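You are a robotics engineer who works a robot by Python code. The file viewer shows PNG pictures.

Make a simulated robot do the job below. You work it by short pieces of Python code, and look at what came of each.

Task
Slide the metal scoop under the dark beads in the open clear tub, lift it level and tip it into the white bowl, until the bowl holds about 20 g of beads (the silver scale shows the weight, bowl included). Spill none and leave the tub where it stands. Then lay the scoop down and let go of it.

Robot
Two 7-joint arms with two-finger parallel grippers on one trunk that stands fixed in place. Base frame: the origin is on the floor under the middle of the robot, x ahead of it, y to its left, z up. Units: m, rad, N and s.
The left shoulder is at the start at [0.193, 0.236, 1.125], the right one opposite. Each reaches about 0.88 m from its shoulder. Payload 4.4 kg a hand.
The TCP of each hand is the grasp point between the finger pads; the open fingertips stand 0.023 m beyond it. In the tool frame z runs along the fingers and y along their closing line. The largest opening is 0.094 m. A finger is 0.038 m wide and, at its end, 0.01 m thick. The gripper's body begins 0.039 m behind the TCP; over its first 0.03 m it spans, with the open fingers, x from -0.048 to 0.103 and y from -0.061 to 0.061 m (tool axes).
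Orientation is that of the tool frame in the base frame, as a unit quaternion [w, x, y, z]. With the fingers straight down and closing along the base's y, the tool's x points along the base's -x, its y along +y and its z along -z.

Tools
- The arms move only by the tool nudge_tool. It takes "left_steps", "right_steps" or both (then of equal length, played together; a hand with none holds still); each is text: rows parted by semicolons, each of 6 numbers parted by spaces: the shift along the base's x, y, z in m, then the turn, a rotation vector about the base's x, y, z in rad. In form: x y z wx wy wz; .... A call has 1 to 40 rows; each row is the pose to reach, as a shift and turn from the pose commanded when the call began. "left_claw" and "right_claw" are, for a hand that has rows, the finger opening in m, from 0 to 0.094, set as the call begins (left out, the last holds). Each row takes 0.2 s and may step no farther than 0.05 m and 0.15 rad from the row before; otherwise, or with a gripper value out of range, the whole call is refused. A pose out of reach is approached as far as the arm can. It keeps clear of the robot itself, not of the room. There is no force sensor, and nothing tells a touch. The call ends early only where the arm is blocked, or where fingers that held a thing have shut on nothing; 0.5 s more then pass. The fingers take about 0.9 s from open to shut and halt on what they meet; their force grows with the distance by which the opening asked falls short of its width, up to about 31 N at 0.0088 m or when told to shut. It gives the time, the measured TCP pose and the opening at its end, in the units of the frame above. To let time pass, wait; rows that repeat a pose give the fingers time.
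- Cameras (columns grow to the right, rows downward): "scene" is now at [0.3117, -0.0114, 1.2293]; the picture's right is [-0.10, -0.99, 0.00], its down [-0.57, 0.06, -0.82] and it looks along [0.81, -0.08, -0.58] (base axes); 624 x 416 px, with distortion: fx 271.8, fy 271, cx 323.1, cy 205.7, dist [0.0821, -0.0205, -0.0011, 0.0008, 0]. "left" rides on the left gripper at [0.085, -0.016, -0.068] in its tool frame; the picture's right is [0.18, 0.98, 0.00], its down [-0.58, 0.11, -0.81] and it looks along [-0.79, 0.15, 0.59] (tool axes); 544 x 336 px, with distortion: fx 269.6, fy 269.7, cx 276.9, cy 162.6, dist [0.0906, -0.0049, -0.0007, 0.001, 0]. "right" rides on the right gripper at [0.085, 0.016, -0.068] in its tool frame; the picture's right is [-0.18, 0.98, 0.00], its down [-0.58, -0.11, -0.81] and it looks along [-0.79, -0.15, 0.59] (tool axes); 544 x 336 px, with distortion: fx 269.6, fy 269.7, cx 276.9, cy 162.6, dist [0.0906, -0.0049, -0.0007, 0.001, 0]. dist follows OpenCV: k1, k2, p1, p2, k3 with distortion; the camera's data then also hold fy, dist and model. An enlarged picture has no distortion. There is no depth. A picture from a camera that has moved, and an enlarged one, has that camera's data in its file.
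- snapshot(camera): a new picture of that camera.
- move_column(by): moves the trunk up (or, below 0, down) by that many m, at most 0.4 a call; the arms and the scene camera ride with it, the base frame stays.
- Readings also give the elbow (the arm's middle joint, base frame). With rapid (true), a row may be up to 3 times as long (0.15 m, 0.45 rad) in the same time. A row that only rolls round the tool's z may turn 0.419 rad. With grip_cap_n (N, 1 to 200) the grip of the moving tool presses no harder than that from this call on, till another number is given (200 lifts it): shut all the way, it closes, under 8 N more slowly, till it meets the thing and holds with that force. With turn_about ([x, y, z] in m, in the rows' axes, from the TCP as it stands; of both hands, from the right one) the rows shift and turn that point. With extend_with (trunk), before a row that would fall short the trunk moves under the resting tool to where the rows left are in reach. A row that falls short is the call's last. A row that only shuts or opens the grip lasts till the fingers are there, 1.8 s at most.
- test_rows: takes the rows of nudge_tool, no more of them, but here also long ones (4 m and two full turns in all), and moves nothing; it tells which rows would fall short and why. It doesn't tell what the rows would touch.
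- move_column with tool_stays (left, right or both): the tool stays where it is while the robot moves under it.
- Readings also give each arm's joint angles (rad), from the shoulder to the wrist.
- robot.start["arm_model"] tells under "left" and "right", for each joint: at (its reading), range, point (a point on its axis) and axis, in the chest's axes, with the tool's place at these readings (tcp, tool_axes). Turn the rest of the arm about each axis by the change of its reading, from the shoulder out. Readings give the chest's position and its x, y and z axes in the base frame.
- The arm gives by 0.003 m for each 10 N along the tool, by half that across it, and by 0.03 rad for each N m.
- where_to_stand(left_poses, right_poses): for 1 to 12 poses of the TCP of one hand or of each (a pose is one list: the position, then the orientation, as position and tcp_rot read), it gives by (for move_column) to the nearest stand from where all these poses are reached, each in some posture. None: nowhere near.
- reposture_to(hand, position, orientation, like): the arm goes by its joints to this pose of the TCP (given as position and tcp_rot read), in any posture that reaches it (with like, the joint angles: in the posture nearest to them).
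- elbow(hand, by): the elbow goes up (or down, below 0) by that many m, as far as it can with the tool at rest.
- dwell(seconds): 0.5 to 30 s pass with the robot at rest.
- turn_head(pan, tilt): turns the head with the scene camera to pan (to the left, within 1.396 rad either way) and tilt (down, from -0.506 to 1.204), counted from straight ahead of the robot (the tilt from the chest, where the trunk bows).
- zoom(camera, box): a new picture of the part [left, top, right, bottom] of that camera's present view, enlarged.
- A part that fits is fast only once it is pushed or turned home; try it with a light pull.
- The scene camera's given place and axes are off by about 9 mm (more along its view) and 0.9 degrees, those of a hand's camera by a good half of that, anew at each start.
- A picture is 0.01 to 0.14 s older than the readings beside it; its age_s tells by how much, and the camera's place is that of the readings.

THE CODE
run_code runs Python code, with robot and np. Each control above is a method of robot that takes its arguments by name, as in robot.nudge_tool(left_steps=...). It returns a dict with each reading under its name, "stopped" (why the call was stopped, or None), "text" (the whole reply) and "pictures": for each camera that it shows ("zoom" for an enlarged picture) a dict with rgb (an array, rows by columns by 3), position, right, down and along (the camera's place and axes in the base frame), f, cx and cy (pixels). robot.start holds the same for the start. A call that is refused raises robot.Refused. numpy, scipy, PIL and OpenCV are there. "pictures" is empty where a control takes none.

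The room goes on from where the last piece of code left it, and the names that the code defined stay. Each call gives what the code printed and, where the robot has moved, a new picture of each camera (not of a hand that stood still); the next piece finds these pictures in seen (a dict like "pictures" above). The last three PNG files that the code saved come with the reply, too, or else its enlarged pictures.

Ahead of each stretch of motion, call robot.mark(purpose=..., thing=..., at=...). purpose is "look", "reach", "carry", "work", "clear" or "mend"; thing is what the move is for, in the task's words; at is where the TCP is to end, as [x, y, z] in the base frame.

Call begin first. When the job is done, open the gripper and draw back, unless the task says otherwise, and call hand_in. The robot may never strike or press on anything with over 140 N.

Request:
begin()

```text
The code runs in /workdir/runs/start0.
t: 0.0
left_position: [0.5618, 0.2201, 1.1979]
left_tcp_rot: [0.0, 0.0, 1.0, 0.0]
left_width: 0.094
left_joint angles: [1.904, 1.332, -0.724, 2.018, 2.002, -2.011, 1.269]
left_elbow: [0.443, 0.5056, 1.2018]
right_position: [0.4459, -0.2148, 1.1432]
right_tcp_rot: [0.0, 0.002, 1.0, 0.0]
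right_width: 0.0938
right_joint angles: [1.648, 1.34, -0.414, 2.419, -0.998, 1.969, -1.539]
right_elbow: [0.4295, -0.5264, 1.1551]
trunk travel left (down, up): [-0.126, 0.262]
chest position: [0.145, -0.0001, 1.1177]
chest axes: [[0.8974, -0.0004, -0.4412], [0.0004, 1.0, 0.0], [0.4412, -0.0002, 0.8974]]
head pan, tilt: [-0.103, 0.616]
at 0 s; pictures: scene, right, left
```

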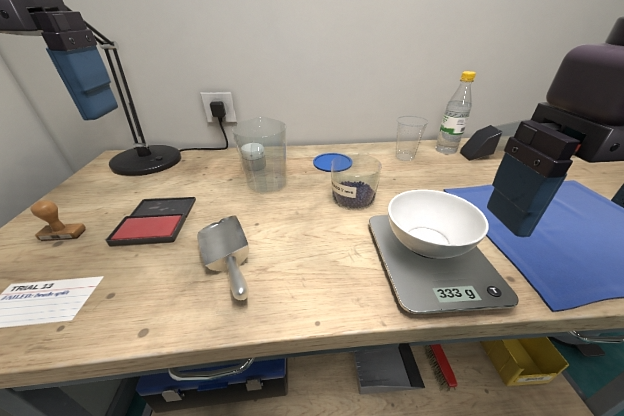

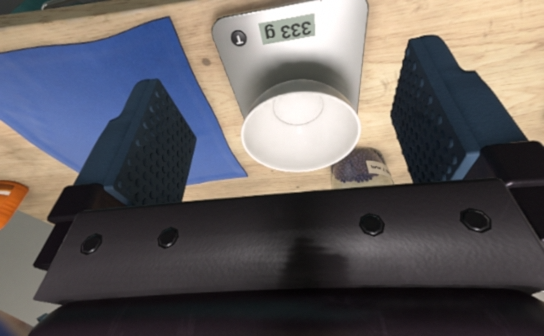

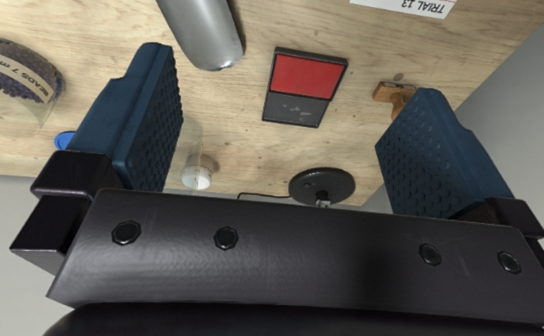

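```python
import json
print(robot.start.keys())
for k,v in robot.start.items():
    if k not in('pictures','text'): print(k,v)
for c,p in robot.start['pictures'].items():
    print(c,{k:v for k,v in p.items() if k!='rgb'})
z1=robot.zoom(camera='scene',box=[180,200,284,310])
z2=robot.zoom(camera='scene',box=[300,140,404,220])
z3=robot.zoom(camera='scene',box=[360,175,530,325])
print(z1['text'])
print({k:v for k,v in z1['pictures']['zoom'].items() if k!='rgb'})
```

```text
dict_keys(['stopped', 'text', 't', 'left_position', 'left_tcp_rot', 'left_width', 'left_joint angles', 'left_elbow', 'right_position', 'right_tcp_rot', 'right_width', 'right_joint angles', 'right_elbow', 'trunk travel left (down, up)', 'chest position', 'chest axes', 'head pan, tilt', 'pictures', 'arm_model'])
stopped None
t 0.0
left_position [0.5618, 0.2201, 1.1979]
left_tcp_rot [0.0, 0.0, 1.0, 0.0]
left_width 0.094
left_joint angles [1.904, 1.332, -0.724, 2.018, 2.002, -2.011, 1.269]
left_elbow [0.443, 0.5056, 1.2018]
right_position [0.4459, -0.2148, 1.1432]
right_tcp_rot [0.0, 0.002, 1.0, 0.0]
right_width 0.0938
right_joint angles [1.648, 1.34, -0.414, 2.419, -0.998, 1.969, -1.539]
right_elbow [0.4295, -0.5264, 1.1551]
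trunk travel left (down, up) [-0.126, 0.262]
chest position [0.145, -0.0001, 1.1177]
chest axes [[0.8974, -0.0004, -0.4412], [0.0004, 1.0, 0.0], [0.4412, -0.0002, 0.8974]]
head pan, tilt [-0.103, 0.616]
arm_model {'left': {'at': [1.9045, 1.33134, -0.72431, 2.01812, 2.00277, -2.0101, 1.26938], 'range': [[-1.15192, 2.96706], [-0.40143, 2.56563], [-2.56563, 2.56563], [0.03491, 2.51327], [-2.86234, 2.86234], [-2.00713, 2.00713], [-3.00197, 3.00197]], 'point': [[0.02, 0.1708, 0.0], [0.0406, 0.2362, 0.0277], [0.0952, 0.3227, 0.0742], [0.2316, 0.5058, 0.2067], [0.2553, 0.4241, 0.2842], [0.2679, 0.221, 0.4017], [0.2921, 0.221, 0.3523]], 'axis': [[0.0, -0.9553, -0.2955], [-0.3275, -0.2792, 0.9026], [-0.4853, -0.77, -0.4143], [0.8242, -0.2447, -0.5107], [-0.0532, 0.8643, -0.5001], [-0.857, -0.2966, -0.4214], [-0.4412, 0.0, 0.8974]], 'slides': [False, False, False, False, False, False, False], 'tcp': [0.3393, 0.221, 0.2563], 'tool_axes': [[-0.8974, 0.0003, -0.4412], [0.0003, 1.0, 0.0001], [0.4412, 0.0, -0.8974]]}, 'right': {'at': [1.64707, 1.34094, -0.41294, 2.41972, -0.9985, 1.96803, -1.53886], 'range': [[-1.15192, 2.96706], [-0.40143, 2.56563], [-2.56563, 2.56563], [0.03491, 2.51327], [-2.86234, 2.86234], [-2.00713, 2.00713], [-3.00197, 3.00197]], 'point': [[0.02, -0.1708, 0.0], [0.0418, -0.2378, 0.0225], [0.0984, -0.3291, 0.0552], [0.2392, -0.5273, 0.1583], [0.2346, -0.4311, 0.2213], [0.1885, -0.2145, 0.3], [0.2127, -0.2145, 0.2506]], 'axis': [[0.0, -0.9553, 0.2955], [0.0763, -0.2947, -0.9526], [0.504, -0.8129, 0.2918], [-0.8187, -0.3419, 0.4614], [-0.1963, 0.9217, 0.3346], [-0.897, -0.031, -0.4409], [0.4411, 0.0001, -0.8975]], 'slides': [False, False, False, False, False, False, False], 'tcp': [0.2599, -0.2145, 0.1546], 'tool_axes': [[-0.8975, 0.0009, -0.4411], [0.0008, 1.0, 0.0005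], [0.4411, 0.0001, -0.8975]]}}
scene {'position': array([ 0.3117, -0.0114,  1.2293]), 'right': array([-0.1032, -0.9947,  0.    ]), 'down': array([-0.5742,  0.0596, -0.8165]), 'along': array([ 0.8122, -0.0843, -0.5773]), 'f': 271.8, 'cx': 323.1, 'cy': 205.7, 'fy': 271.0, 'dist': array([ 0.0821, -0.0205, -0.0011,  0.0008,  0.    ]), 'model': 'radial', 'age_s': 0.021}
right {'position': array([ 0.3606, -0.1972,  1.2122]), 'right': array([ 1.858e-01,  9.826e-01, -9.000e-04]), 'down': array([ 0.5812, -0.1092,  0.8065]), 'along': array([ 0.7923, -0.1503, -0.5912]), 'f': 269.6, 'cx': 276.9, 'cy': 162.6, 'fy': 269.7, 'dist': array([ 0.0906, -0.0049, -0.0007,  0.001 ,  0.    ]), 'model': 'radial', 'age_s': 0.019}
left {'position': array([0.4765, 0.2045, 1.267 ]), 'right': array([-1.818e-01,  9.833e-01, -5.000e-04]), 'down': array([0.5815, 0.1079, 0.8064]), 'along': array([ 0.793 ,  0.1463, -0.5914]), 'f': 269.6, 'cx': 276.9, 'cy': 162.6, 'fy': 269.7, 'dist': array([ 0.0906, -0.0049, -0.0007,  0.001 ,  0.    ]), 'model': 'radial', 'age_s': 0.023}
3.79 times; it has an f, cx and cy of its own
{'position': array([ 0.3117, -0.0114,  1.2293]), 'right': array([-0.1032, -0.9947,  0.    ]), 'down': array([-0.5742,  0.0596, -0.8165]), 'along': array([ 0.8122, -0.0843, -0.5773]), 'f': 1031.4, 'cx': 651.7, 'cy': 21.5, 'age_s': 0.021}
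at 0 s; pictures: 002_zoom.png, 003_zoom.png, 004_zoom.png
```

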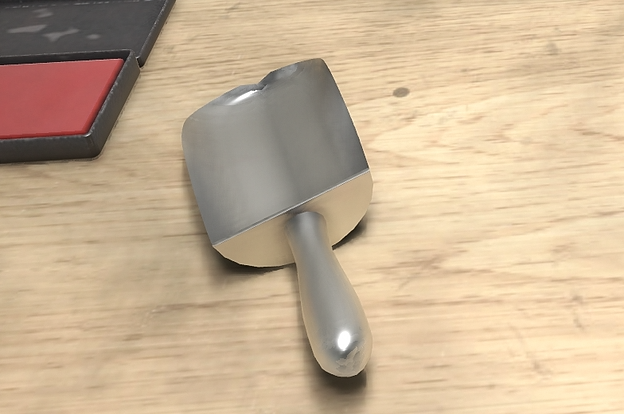

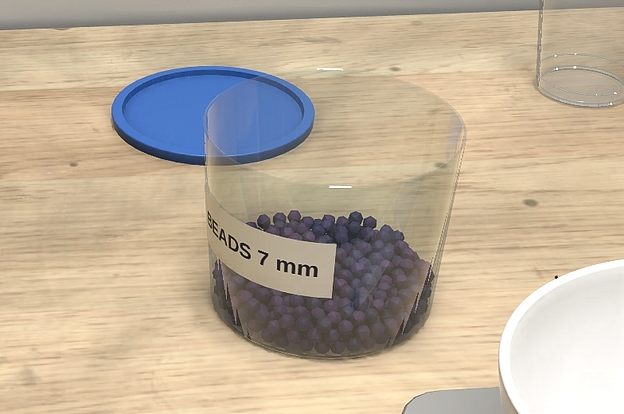

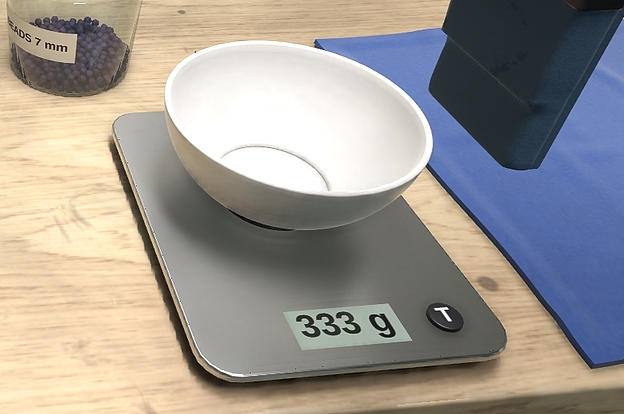

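```python
Z={}
Z['s_scoop']=z1['pictures']['zoom'];Z['s_tub']=z2['pictures']['zoom'];Z['s_bowl']=z3['pictures']['zoom']
Z['l_scoop']=robot.zoom(camera='left',box=[130,0,290,100])['pictures']['zoom']
Z['l_tub']=robot.zoom(camera='left',box=[0,20,160,160])['pictures']['zoom']
Z['r_bowl']=robot.zoom(camera='right',box=[190,0,420,200])['pictures']['zoom']
for k,v in Z.items(): print(k,v['rgb'].shape,v['f'],v['cx'],v['cy'])
```

```text
s_scoop (414, 624, 3) 1031.4 651.7 21.5
s_tub (414, 624, 3) 1408.5 163.9 339.4
s_bowl (414, 624, 3) 757.0 -15.5 85.4
l_scoop (333, 544, 3) 927.3 495.2 541.7
l_tub (333, 544, 3) 664.9 678.3 338.3
r_bowl (333, 544, 3) 461.0 226.4 268.9
at 0 s; pictures: 005_zoom.png, 006_zoom.png, 007_zoom.png
```

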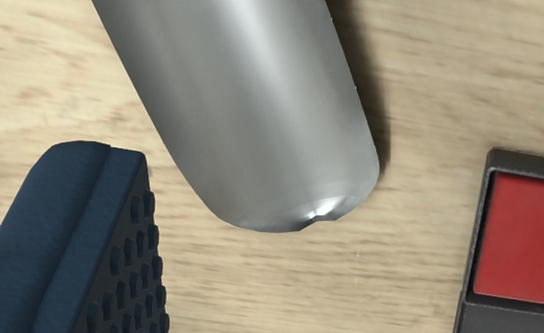

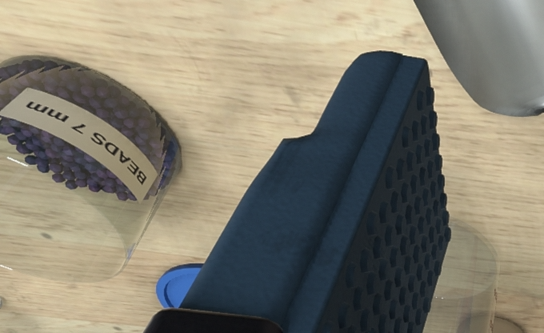

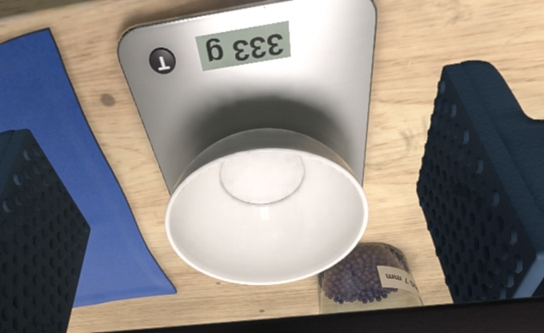

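```python
import cv2
from PIL import Image, ImageDraw
from scipy.spatial.transform import Rotation as Rot
from scipy.optimize import least_squares
np.set_printoptions(precision=4,suppress=True)
def Kof(p): return np.array([[p['f'],0,p['cx']],[0,p.get('fy',p['f']),p['cy']],[0,0,1.]])
def ray(p,u,v):
    d=p.get('dist',None)
    d=np.zeros(5) if d is None else np.array(d,float)
    x,y=cv2.undistortPoints(np.array([[[u,v]]],float),Kof(p),d)[0,0]
    r=x*np.array(p['right'])+y*np.array(p['down'])+np.array(p['along'])
    return np.array(p['position']),r/np.linalg.norm(r)
def proj(p,X):
    X=np.atleast_2d(np.array(X,float))-p['position']
    C=np.stack([X@p['right'],X@p['down'],X@p['along']],1)
    d=p.get('dist',None)
    d=np.zeros(5) if d is None else np.array(d,float)
    return cv2.projectPoints(C,np.zeros(3),np.zeros(3),Kof(p),d)[0][:,0]
def onz(p,u,v,z):
    o,r=ray(p,u,v); return o+r*(z-o[2])/r[2]
def tri(*obs):
    A=np.zeros((3,3));b=np.zeros(3);rs=[]
    for p,u,v in obs:
        o,r=ray(p,u,v);M=np.eye(3)-np.outer(r,r);A+=M;b+=M@o;rs.append((o,M))
    X=np.linalg.solve(A,b)
    return X,[round(float(np.linalg.norm(M@(X-o))),4) for o,M in rs]
S0=robot.start['pictures']
print('T button',tri((Z['s_bowl'],445,315),(Z['r_bowl'],162,61)))
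print('disp TL',tri((Z['s_bowl'],283,312),(Z['r_bowl'],290,56)))
print('disp TR',tri((Z['s_bowl'],388,304),(Z['r_bowl'],203,71)))
print('disp BR',tri((Z['s_bowl'],412,340),(Z['r_bowl'],196,37)))
print('disp BL',tri((Z['s_bowl'],301,350),(Z['r_bowl'],289,21)))
print('cloth far',tri((Z['s_bowl'],315,40),(Z['r_bowl'],176,292)))
print('cloth near',tri((Z['s_bowl'],591,367),(Z['r_bowl'],49,28)))
print('knot',tri((Z['s_bowl'],487,283),(Z['r_bowl'],107,100)))
print('scoop notch',tri((Z['s_scoop'],260,84),(Z['l_scoop'],314,222)))
print('label TR',tri((Z['s_tub'],336,244),(Z['r_bowl'],382,286)))
print('label BR',tri((Z['s_tub'],332,298),(Z['r_bowl'],377,265),(Z['l_tub'],27,88)))
for c in S0:
    im=Image.fromarray(S0[c]['rgb']);im.resize((im.width*2,im.height*2),Image.LANCZOS).save(f'{c}0.png')
```

```text
T button (array([ 0.5279, -0.2719,  0.9087]), [0.0064, 0.0064])
disp TL (array([ 0.5337, -0.1852,  0.9176]), [0.0046, 0.0046])
disp TR (array([ 0.5384, -0.2459,  0.9095]), [0.005, 0.005])
disp BR (array([ 0.5137, -0.2442,  0.9122]), [0.0059, 0.0059])
disp BL (array([ 0.5105, -0.1839,  0.9188]), [0.005, 0.005])
cloth far (array([ 0.8389, -0.3545,  0.8826]), [0.0007, 0.0007])
cloth near (array([ 0.5041, -0.3477,  0.8851]), [0.0086, 0.0086])
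knot (array([ 0.5674, -0.3338,  0.8789]), [0.0063, 0.0063])
scoop notch (array([0.7704, 0.1617, 0.8701]), [0.0074, 0.0074])
label TR (array([ 0.7447, -0.1193,  0.9629]), [0.0027, 0.0027])
label BR (array([ 0.7579, -0.1192,  0.9301]), [0.0045, 0.0029, 0.0019])
at 0 s; pictures: scene0.png, right0.png, left0.png
```

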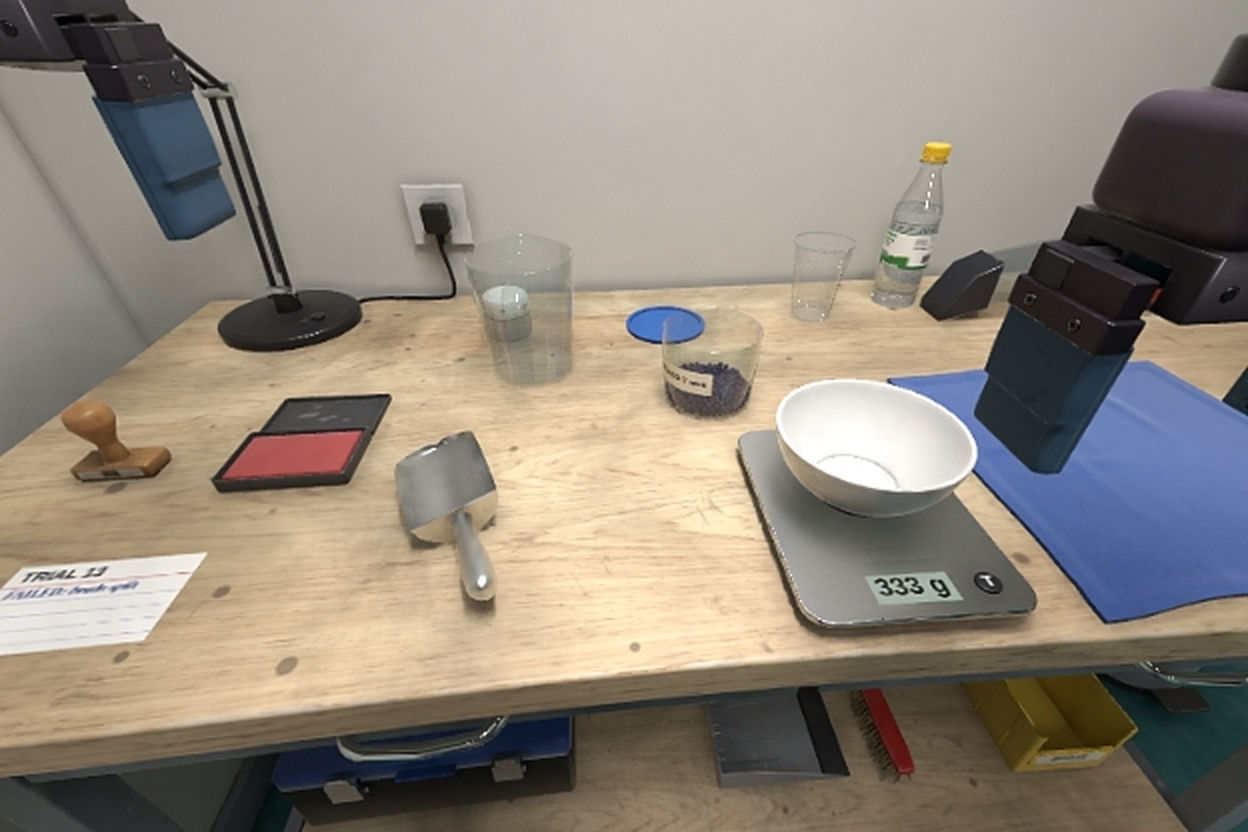

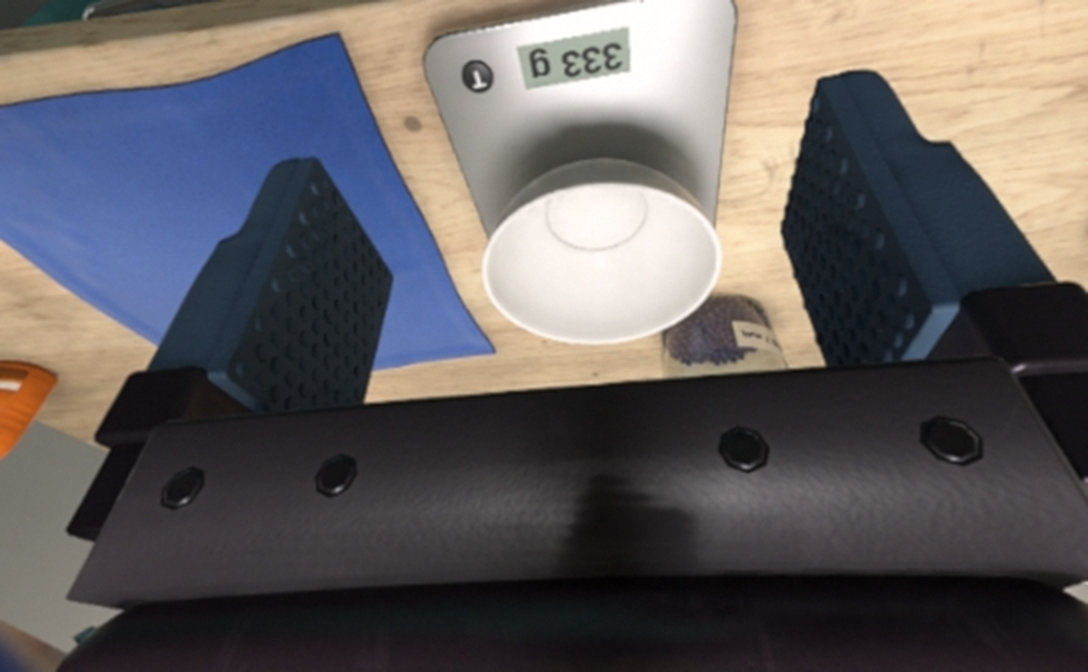

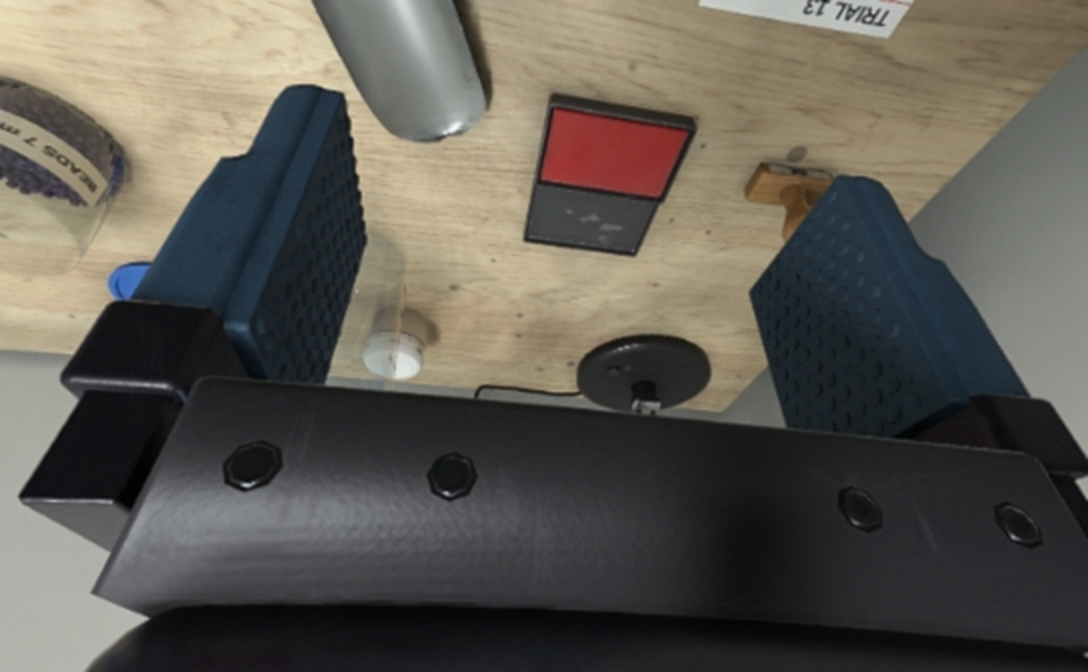

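```python
def zoom(cam,box): return robot.zoom(camera=cam,box=[int(b) for b in box])['pictures']['zoom']
T0={'scene':[],'left':[],'right':[]}
for x in range(0,624-155,117):
    for y in (130,210,290):
        T0['scene'].append(zoom('scene',[x,y,x+156,y+104]))
for cam in ('left','right'):
    for x in (0,120,240,364):
        for y in (0,90):
            T0[cam].append(zoom(cam,[x,y,x+180,y+111]))
def ortho(tiles,z,xr=(0.42,1.15),yr=(-0.6,0.65),res=0.001):
    xs=np.arange(xr[1],xr[0],-res);ys=np.arange(yr[1],yr[0],-res)
    X,Y=np.meshgrid(xs,ys,indexing='ij')
    P=np.stack([X,Y,np.full_like(X,z)],-1)
    out=np.zeros(X.shape+(3,),np.uint8);best=np.full(X.shape,0.)
    for p in tiles:
        D=P-p['position'];zz=D@p['along']
        u=(D@p['right'])/zz*p['f']+p['cx'];v=(D@p['down'])/zz*p['f']+p['cy']
        h,w=p['rgb'].shape[:2]
        sc=np.minimum(np.minimum(u,w-1-u),np.minimum(v,h-1-v))*(zz>0)
        im=cv2.remap(p['rgb'],u.astype(np.float32),v.astype(np.float32),cv2.INTER_LINEAR)
        m=sc>best;out[m]=im[m];best[m]=sc[m]
    return out
O={c:ortho(T0[c],0.885) for c in T0}
for c in O: Image.fromarray(O[c]).save(f'o_{c}.png')
```

```text
at 0 s; pictures: o_scene.png, o_left.png, o_right.png
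```

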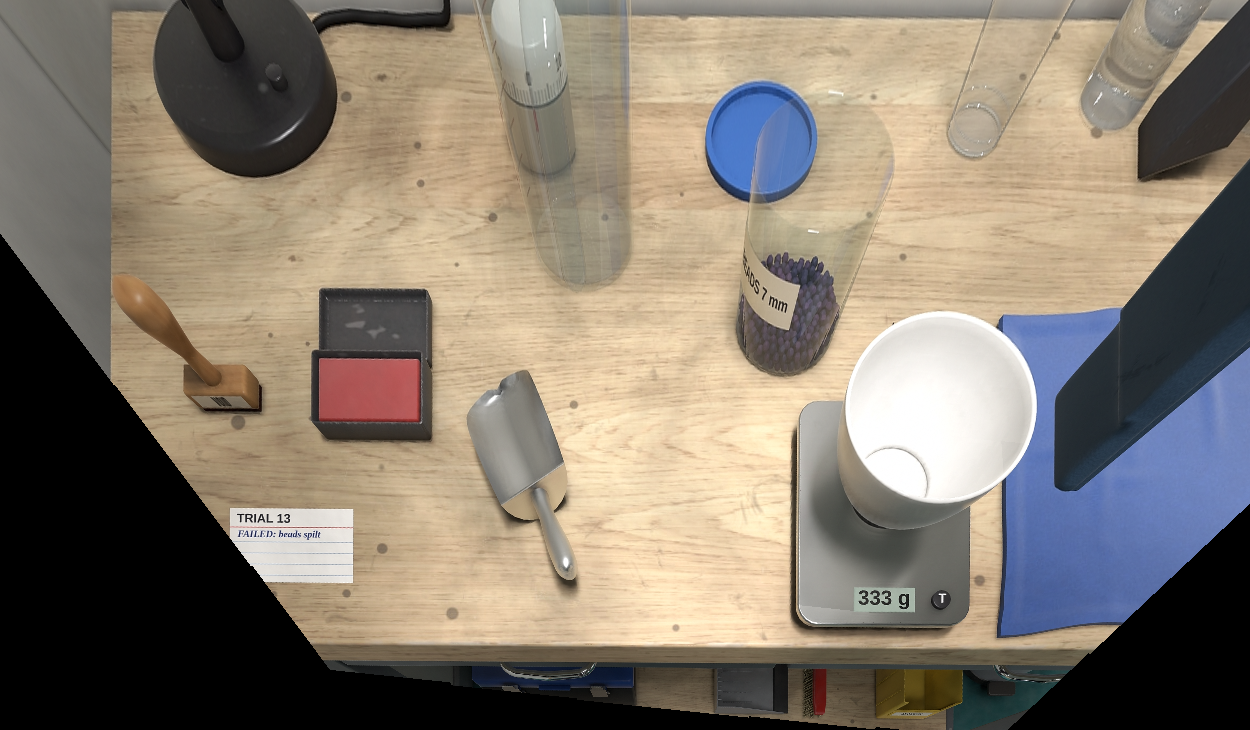

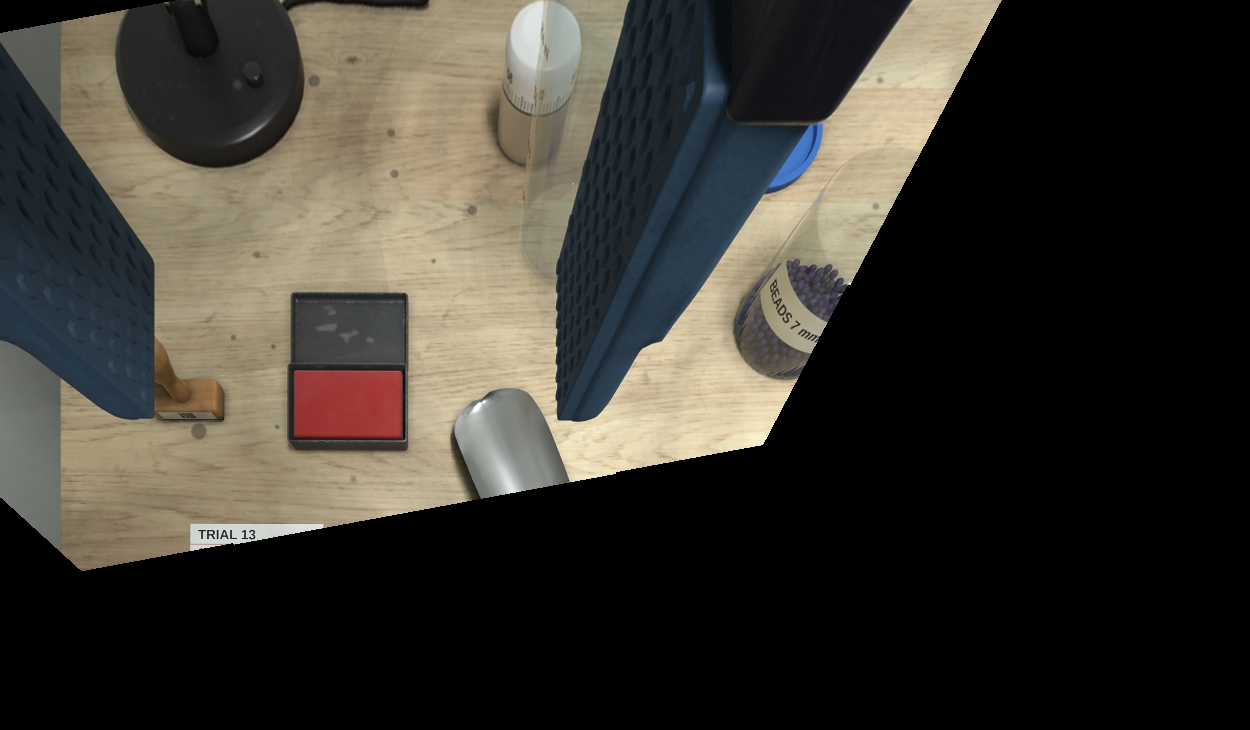

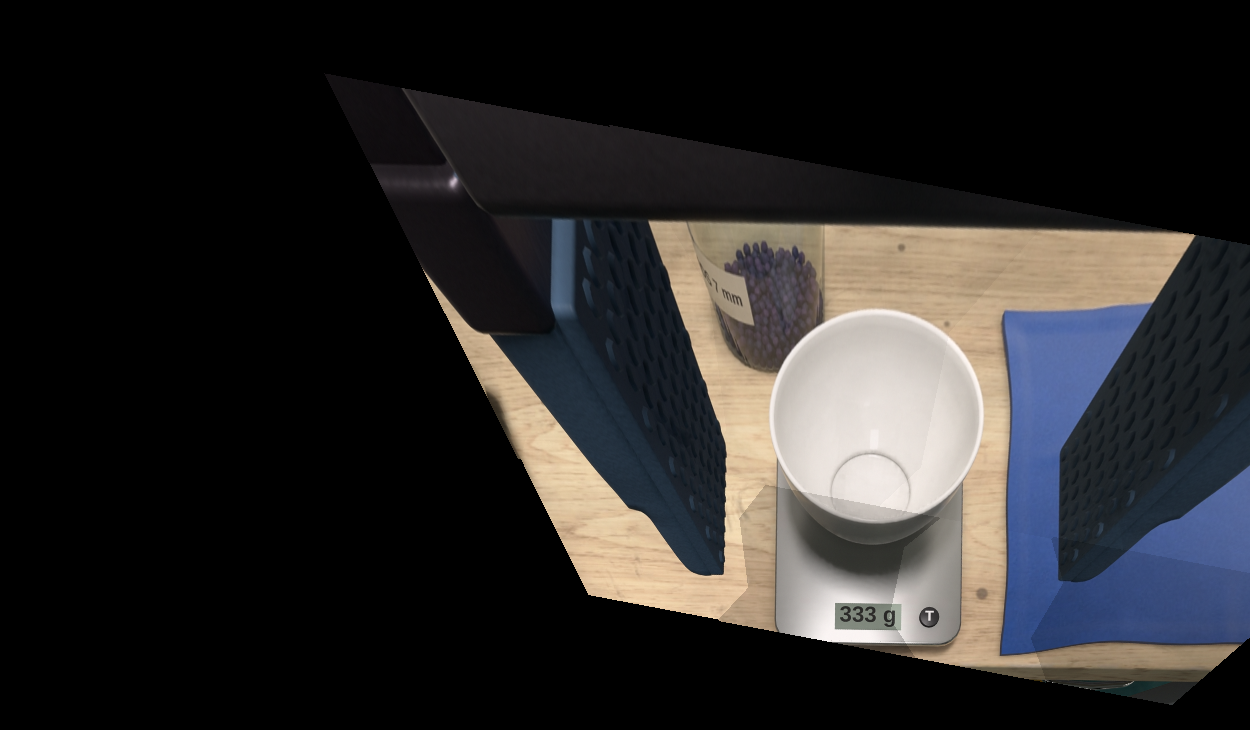

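```python
def o2w(u,v,z=0.885,xr=(0.42,1.15),yr=(-0.6,0.65),res=0.001): return np.array([xr[1]-v*res,yr[1]-u*res,z])
mL=[((237,422),(198,431)),((492,217),(472,210)),((420,183),(394,174)),((417,145),(391,133)),((346,97),(314,81)),((288,258),(256,255)),((456,264),(433,261)),((230,508),(190,524)),((353,509),(323,524)),((381,77),(352,60))]
mR=[((979,580),(982,594)),((903,257),(901,247)),((998,636),(1001,655)),((1001,316),(1004,311))]
def refine(A,B,m,affine=False,step=22,hw=22):
    a=np.float32([x[0] for x in m]);b=np.float32([x[1] for x in m])
    if affine: H=np.vstack([cv2.estimateAffinePartial2D(a,b,method=cv2.LMEDS)[0],[0,0,1]])
    else: H=cv2.findHomography(a,b)[0]
    Bw=cv2.warpPerspective(B,H,(A.shape[1],A.shape[0]),flags=cv2.INTER_LINEAR|cv2.WARP_INVERSE_MAP)
    def hp(I):
        g=np.log(cv2.cvtColor(I,cv2.COLOR_RGB2GRAY).astype(np.float32)+5);return cv2.GaussianBlur(g,(0,0),1.2)-cv2.GaussianBlur(g,(0,0),7)
    def wood(I):
        I=cv2.GaussianBlur(I,(0,0),2).astype(float);return (I[...,0]>I[...,2]+14)&(I[...,0]>105)&(I[...,1]>0.72*I[...,0])
    ga,gb=hp(A),hp(Bw);ok=wood(A)&wood(Bw);out=[];s=9
    for v in range(hw+s,A.shape[0]-hw-s,step):
        for u in range(hw+s,A.shape[1]-hw-s,step):
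            if not ok[v-hw-3:v+hw+3,u-hw-3:u+hw+3].all(): continue
            r=cv2.matchTemplate(gb[v-hw-s:v+hw+s+1,u-hw-s:u+hw+s+1],ga[v-hw:v+hw+1,u-hw:u+hw+1],cv2.TM_CCOEFF_NORMED)
            _,mx,_,(i,j)=cv2.minMaxLoc(r)
            if mx<0.7 or i in(0,2*s) or j in (0,2*s): continue
            di=0.5*(r[j,i-1]-r[j,i+1])/(r[j,i-1]-2*r[j,i]+r[j,i+1]);dj=0.5*(r[j-1,i]-r[j+1,i])/(r[j-1,i]-2*r[j,i]+r[j+1,i])
            q=H@[u+i+di-s,v+j+dj-s,1];out.append(((u,v),tuple(q[:2]/q[2])))
    return out
ML=refine(O['scene'],O['left'],mL);MR=refine(O['scene'],O['right'],mR,True,step=14,hw=15)
print(len(ML),len(MR))
def camR(p): 
    M=np.stack([p['right'],p['down'],p['along']],1);U,_,V=np.linalg.svd(M);return U@V
def ndir(p,X):
    d=camR(p).T@(X-p['position']);return d/d[2]
def corr(p,c):
    R=camR(p);q=dict(p);q['position']=p['position']+R@c[:3];R2=R@Rot.from_rotvec(c[3:6]).as_matrix()
    q['right'],q['down'],q['along']=R2.T;return q
pairs=[('left',ndir(S0['scene'],o2w(*a)),ndir(S0['left'],o2w(*b))) for a,b in ML+mL]+[('right',ndir(S0['scene'],o2w(*a)),ndir(S0['right'],o2w(*b))) for a,b in MR+mR[:2]]
def hit(q,d,z):
    r=camR(q)@d;return q['position']+r*(z-q['position'][2])/r[2]
def res(x):
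    C={'scene':corr(S0['scene'],x[:6]),'left':corr(S0['left'],x[6:12]),'right':corr(S0['right'],x[12:18])}
    r=[]
    for c,a,b in pairs: r+=list((hit(C['scene'],a,x[18])-hit(C[c],b,x[18]))[:2]/0.001)
    r+=list(x[:6]/[.006,.006,.012,.009,.009,.009])+list(x[6:12]/[.003,.003,.006,.005,.005,.005])+list(x[12:18]/[.003,.003,.006,.005,.005,.005])
    return np.array(r)
s=least_squares(res,np.r_[np.zeros(18),0.885],loss='soft_l1',f_scale=2)
print(s.x[:18].reshape(3,6),s.x[18],np.median(abs(s.fun)),np.sqrt(np.diag(np.linalg.inv(s.jac.T@s.jac))))
```

```text
129 48
[[-0.0098 -0.0038 -0.0378 -0.0006  0.0009 -0.0014]
 [-0.0031 -0.0005  0.0023  0.0013 -0.0047 -0.0004]
 [ 0.0007 -0.0009  0.0002 -0.0053  0.0017 -0.008 ]] 0.9007282885201119 0.09464969960577829 [0.0025 0.0023 0.0042 0.0018 0.0031 0.0024 0.0033 0.0024 0.0044 0.0027
 0.0032 0.0028 0.003  0.0023 0.0043 0.0025 0.0034 0.0026 0.0053]
at 0 s; pictures: none, as the robot has not moved
```

```python
CAL={'scene':s.x[:6].copy(),'left':s.x[6:12].copy(),'right':s.x[12:18].copy()};ZT=s.x[18]
def qR(q): return Rot.from_quat([q[1],q[2],q[3],q[0]]).as_matrix()
def Rq(R):
    q=Rot.from_matrix(R).as_quat();return [q[3],q[0],q[1],q[2]]
def fingerlines(pos,R,w):
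    L=[]
    for sg in(1,-1):
        y0=sg*w/2;y1=sg*(w/2+0.01)
        L.append([[-.019,y0,.023],[.019,y0,.023],[.019,y1,.023],[-.019,y1,.023],[-.019,y0,.023]])
        for x in(-.019,.019):
            L.append([[x,y0,.023],[x,y0,-.03]]);L.append([[x,y1,.023],[x,y1,0]])
    return [np.array(pos)+np.array(l)@R.T for l in L]
def overlay(p,lines,sc=1,col=(255,0,0),im=None):
    if im is None:
        im=Image.fromarray(p['rgb']);im=im.resize((int(im.width*sc),int(im.height*sc)),Image.LANCZOS)
    d=ImageDraw.Draw(im)
    for l in lines:
        l=np.atleast_2d(l)
        if ((l-p['position'])@p['along']).min()<0.005: continue
        uv=(proj(p,l)+0.5)*sc-0.5
        if len(uv)==1: d.ellipse([uv[0,0]-2,uv[0,1]-2,uv[0,0]+2,uv[0,1]+2],outline=col)
        else: d.line([tuple(x) for x in uv],fill=col)
    return im
def hcat(ims):
    W=sum(i.width for i in ims);H=max(i.height for i in ims);o=Image.new('RGB',(W,H));x=0
    for i in ims:o.paste(i,(x,0));x+=i.width
    return o
st=robot.start
FL=fingerlines(st['left_position'],qR(st['left_tcp_rot']),.094);FR=fingerlines(st['right_position'],qR(st['right_tcp_rot']),.094)
Z['s_fl']=zoom('scene',[20,40,160,134]);Z['s_fr']=zoom('scene',[460,140,624,250])
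ims=[]
for k,F in(('s_fl',FL),('s_fr',FR)):
    im=overlay(Z[k],F);ims.append(overlay(corr(Z[k],CAL['scene']),F,col=(0,255,0),im=im))
hcat(ims).save('a.png')
for c,F in(('left',FL),('right',FR)):
    im=overlay(S0[c],F,2);overlay(corr(S0[c],CAL[c]),F,2,col=(0,255,0),im=im).save(f'b{c}.png')
```

```text
at 0 s; pictures: a.png, bleft.png, bright.png
```

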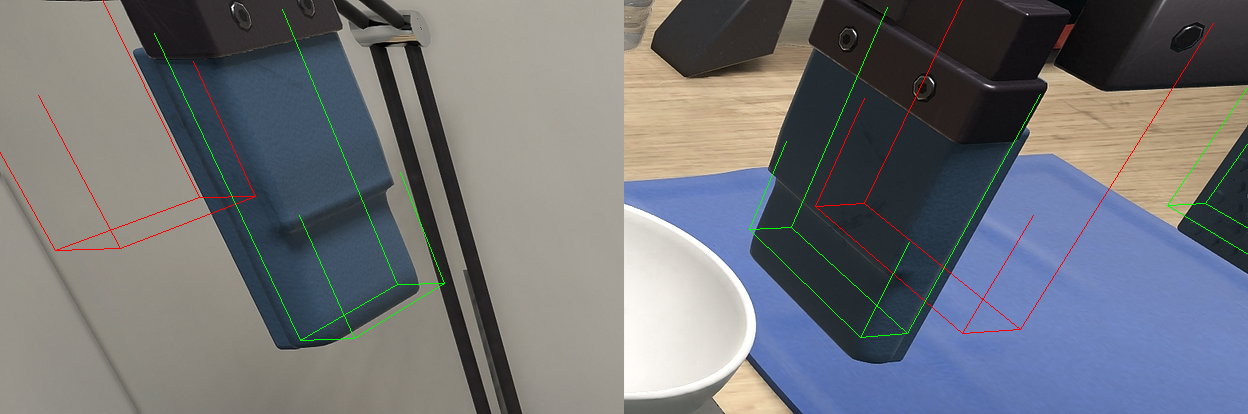

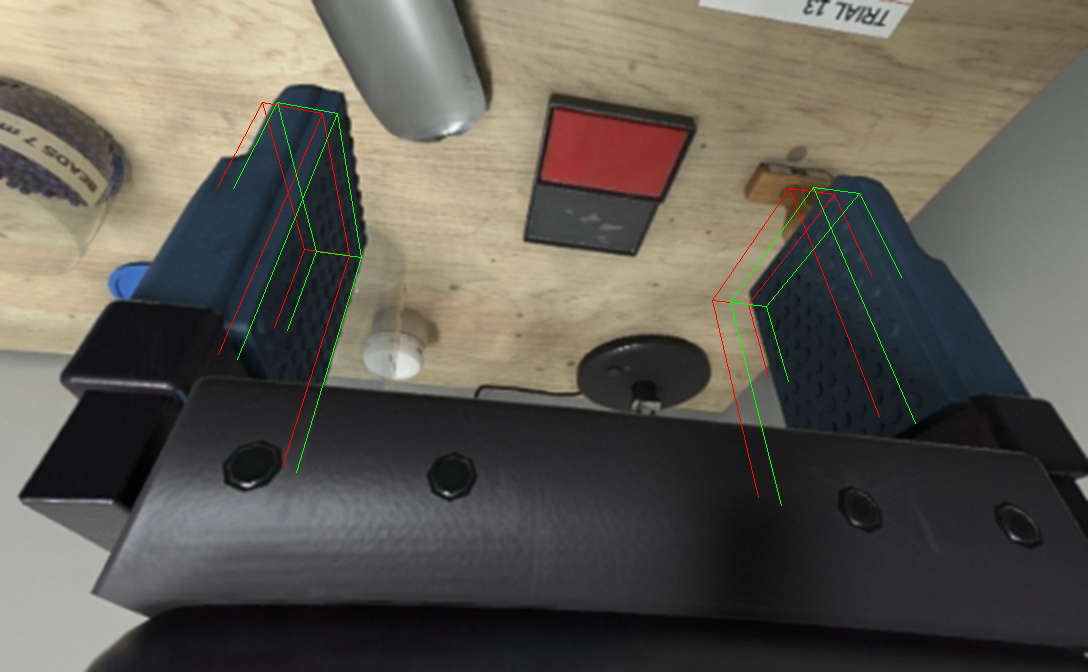

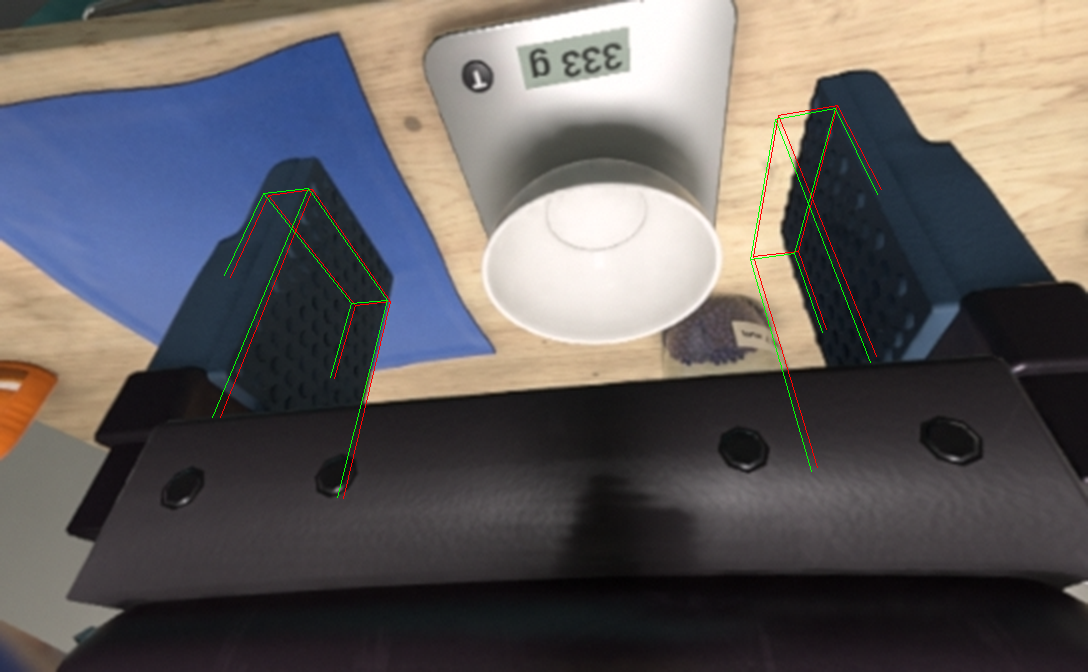

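```python
# geometry params g: a,b,c, body screws xs,y1,z1,y2,z2, finger screws fx,fy,fz, outer tip thickness
g0=np.array([.0185,.0015,0, .028,.045,-.045,.025,-.045, .009,.015,-.03, .009]);gs=np.array([.0007,.001,.0006,.02,.02,.02,.02,.02,.01,.01,.02,.0015])
def feat(n,g,w):
    k,sx,sy=n
    if k=='tip': return np.array([sx*g[0],sy*(w/2+g[1]),.023+g[2]])
    if k=='otip': return np.array([sx*g[0],sy*(w/2+g[12]),.023+g[2]])
    if k=='b1': return np.array([g[3],sy*g[4],g[5]])
    if k=='b2': return np.array([g[3],sy*g[6],g[7]])
    if k=='fs': return np.array([sx*g[8],sy*(w/2+g[9]),g[10]])
g0=np.array([.0185,.0015,0, .028,.045,-.045,.025,-.045, .009,.015,-.03,0,.009]);gs=np.array([.0007,.001,.0006,.02,.02,.02,.02,.02,.01,.01,.02,1,.0015])
PL=(np.array(st['left_position']),qR(st['left_tcp_rot']),.094);PR=(np.array(st['right_position']),qR(st['right_tcp_rot']),.094)
h=lambda u,v:((u+.5)/2-.5,(v+.5)/2-.5)
FO=[]
for n,uv in [(('tip',1,-1),(343,92)),(('tip',-1,-1),(365,240)),(('tip',1,1),(836,177)),(('tip',-1,1),(750,291)),(('b1',0,-1),(252,465)),(('b2',0,-1),(451,475)),(('b2',0,1),(859,508)),(('b1',0,1),(1018,524))]: FO.append(('left',S0['left'],PL,n,h(*uv),1.5))
for n,uv in [(('tip',1,-1),(317,158)),(('tip',-1,-1),(392,275)),(('tip',1,1),(819,80)),(('tip',-1,1),(784,232)),(('b1',0,-1),(182,487)),(('b2',0,-1),(335,475)),(('b2',0,1),(743,449)),(('b1',0,1),(951,439))]: FO.append(('right',S0['right'],PR,n,h(*uv),1.5))
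for n,uv in [(('tip',1,-1),(277,348)),(('otip',-1,-1),(419,291)),(('fs',1,-1),(240,16)),(('fs',-1,-1),(306,5))]: FO.append(('scene',Z['s_fl'],PL,n,uv,4))
for n,uv in [(('tip',1,1),(278,361)),(('otip',-1,1),(126,252)),(('fs',-1,1),(224,39)),(('fs',1,1),(300,87)),(('tip',-1,-1),(554,228))]: FO.append(('scene',Z['s_fr'],PR,n,uv,4))
PAIRS=[(('scene',S0['scene'],a),(c,S0[c],b)) for c,a,b in pairs]
def res2(x):
    C={'scene':x[:6],'left':x[6:12],'right':x[12:18]};g=x[19:];cache={}
    def cc(c,p):
        if id(p) not in cache:
            q=corr(p,C[c]);cache[id(p)]=(q,camR(q))
        return cache[id(p)]
    def H(c,p,d):
        q,R=cc(c,p);r=R@d;return q['position']+r*(x[18]-q['position'][2])/r[2]
    r=[]
    for c,p,P,n,uv,sg in FO: r+=list((proj(cc(c,p)[0],P[0]+P[1]@feat(n,g,P[2]))[0]-uv)/sg)
    for A,B in PAIRS: r+=list((H(*A)-H(*B))[:2]/0.0007)
    r+=list(x[:6]/[.008,.008,.025,.012,.012,.012])+list(x[6:12]/[.003,.003,.006,.006,.006,.006])+list(x[12:18]/[.003,.003,.006,.006,.006,.006])+list((g-g0)/gs)
    return np.array(r)
def bundle(x0):
    global CAL,ZT,XB
    s=least_squares(res2,x0,loss='soft_l1',f_scale=2,x_scale=0.01)
    XB=s.x;CAL={'scene':s.x[:6].copy(),'left':s.x[6:12].copy(),'right':s.x[12:18].copy()};ZT=s.x[18]
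    print(s.x[:18].reshape(3,6),'ZT',s.x[18],s.x[19:]);print(s.fun[:2*len(FO)].round(1));print(np.sqrt(np.diag(np.linalg.inv(s.jac.T@s.jac)))[:19])
bundle(np.r_[s.x,g0])
def C(p,c): return corr(p,CAL[c])
O={c:ortho([C(t,c) for t in T0[c]],ZT) for c in T0}
Image.fromarray(O['scene']).save('a.png')
ZC={k:C(v,{'s':'scene','l':'left','r':'right'}[k[0]]) for k,v in Z.items()}
print('T button',tri((ZC['s_bowl'],445,315),(ZC['r_bowl'],162,61)))
print('disp TL',tri((ZC['s_bowl'],283,312),(ZC['r_bowl'],290,56)))
print('scoop notch',tri((ZC['s_scoop'],260,84),(ZC['l_scoop'],314,222)))
print('label BR',tri((ZC['s_tub'],332,298),(ZC['r_bowl'],377,265),(ZC['l_tub'],27,88)))
```

```text
[[-0.0056 -0.0074 -0.0337 -0.0003 -0.0029 -0.0062]
 [-0.0063  0.0018  0.0059  0.0006 -0.0015 -0.0059]
 [-0.0041  0.0044  0.0055 -0.0054  0.0057 -0.0126]] ZT 0.8991722436356597 [ 0.0182  0.0007  0.0002  0.0266  0.0389 -0.0476  0.0213 -0.0476  0.0101
  0.0152 -0.032   0.      0.0097]
[ 0.1  0.3 -0.   0.2  0.9 -0.4 -0.1  0.1 -0.  -0.7 -0.  -0.1 -0.   0.3
 -0.2  0.3  0.2 -0.3  0.5  0.3  0.3 -0.  -0.7 -0.2 -0.2 -0.3 -0.1 -0.3
 -0.1  0.1 -0.1  0.6  0.1  0.2 -0.2  0.4  0.3  0.6  0.   0.3 -0.5 -1.
  0.  -0.2  0.1 -0.6  0.2 -0.5  0.4 -0. ]
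[0.0004 0.0006 0.0005 0.0014 0.0009 0.0009 0.0003 0.0006 0.0006 0.002
 0.0012 0.0011 0.0002 0.0006 0.0006 0.0018 0.0012 0.0009 0.001 ]
T button (array([ 0.5242, -0.2761,  0.9201]), [0.0003, 0.0003])
disp TL (array([ 0.5366, -0.1918,  0.9173]), [0.0001, 0.0001])
scoop notch (array([0.744 , 0.1637, 0.9044]), [0.0004, 0.0004])
label BR (array([ 0.763 , -0.1201,  0.9345]), [0.0003, 0.0005, 0.0006])
at 0 s; pictures: a.png
```

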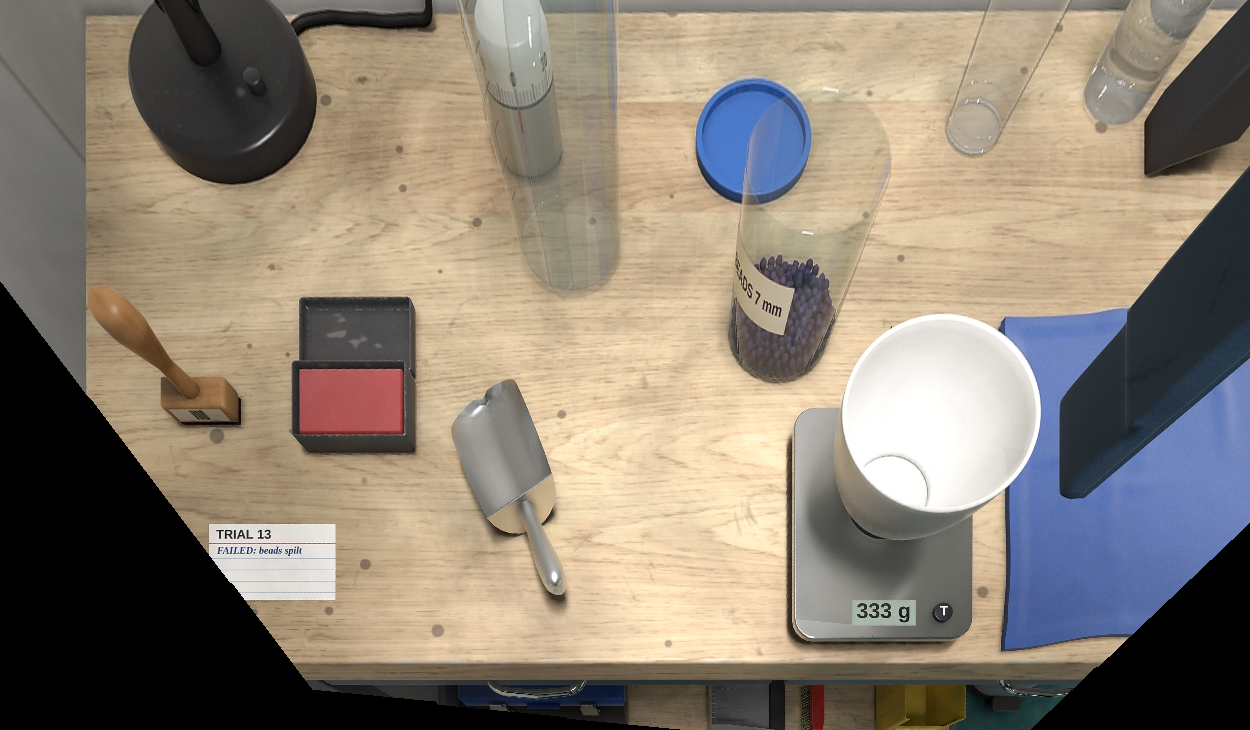

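```python
def circ(c,r,z,n=73):
    t=np.linspace(0,2*np.pi,n);return np.stack([c[0]+r*np.cos(t),c[1]+r*np.sin(t),np.full(n,z)],1)
def cres(p,pts,c,r,z): return [np.linalg.norm(onz(p,u,v,z)[:2]-c)-r for u,v in pts]
rim_s=[(204,124),(330,69),(466,130),(340,187),(240,83),(420,87),(240,166),(430,173)]
bot_s=[(212,305),(240,338),(320,359),(390,347),(425,319)]
rim_l=[(20,163),(120,270),(60,279),(5,268)]
bot_l=[(20,55),(80,63),(130,89),(170,128)]
f=lambda x:np.array(cres(ZC['s_tub'],rim_s,x[:2],x[2],x[3])+cres(ZC['s_tub'],bot_s,x[:2],x[4],ZT+.002)+cres(ZC['l_tub'],rim_l,x[:2],x[2],x[3])+cres(ZC['l_tub'],bot_l,x[:2],x[4],ZT+.002))
t=least_squares(f,[.82,-.13,.055,.99,.05]);print('tub',t.x,t.fun);TUB=t.x
rb_s=[(164,98),(200,51),(262,41),(350,60),(410,102),(433,150),(400,187),(340,198),(260,183),(190,142)]
rb_r=[(165,220),(200,166),(270,146),(340,169),(368,212),(335,263),(265,285),(195,268)]
f=lambda x:np.array(cres(ZC['s_bowl'],rb_s,x[:2],x[2],x[3])+cres(ZC['r_bowl'],rb_r,x[:2],x[2],x[3]))
b=least_squares(f,[.65,-.22,.075,.99]);print('bowl',b.x,b.fun);BOWL=b.x
L=[circ(TUB[:2],TUB[2],TUB[3]),circ(TUB[:2],TUB[4],ZT),circ(TUB[:2],TUB[4],ZT+.03),circ(BOWL[:2],BOWL[2],BOWL[3])]
hcat([overlay(ZC['s_tub'],L),overlay(ZC['l_tub'],L)]).save('a.png')
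Z['s_sc1']=zoom('scene',[180,208,270,276]);Z['s_sc2']=zoom('scene',[185,242,275,306])
Z['s_tub2']=zoom('scene',[322,168,388,212])
for k in('s_sc1','s_sc2','s_tub2'): ZC[k]=C(Z[k],'scene');print(Z[k]['rgb'].shape,Z[k]['f'])
hcat([overlay(ZC['s_sc1'],[]),overlay(ZC['s_sc2'],[])]).save('b.png')
overlay(ZC['s_tub2'],[],2).save('c.png')
```

```text
tub [ 0.8139 -0.1269  0.0546  0.9881  0.049 ] [-0.0004 -0.0004  0.0004  0.0001 -0.0006  0.0002  0.0009  0.0003  0.0005
  0.001  -0.0004 -0.0011 -0.0002 -0.0009 -0.0003 -0.0013  0.002  -0.0003
  0.0001  0.0002  0.0002]
bowl [ 0.6301 -0.222   0.0755  0.9837] [-0.0004 -0.0008  0.0004  0.0008 -0.0018  0.0004  0.0006  0.001   0.0004
 -0.0005 -0.0013 -0.      0.0012 -0.0016  0.0002 -0.0001  0.0016  0.    ]
(414, 624, 3) 1661.2
(414, 624, 3) 1768.5
(414, 624, 3) 2554.4
at 0 s; pictures: a.png, b.png, c.png
```

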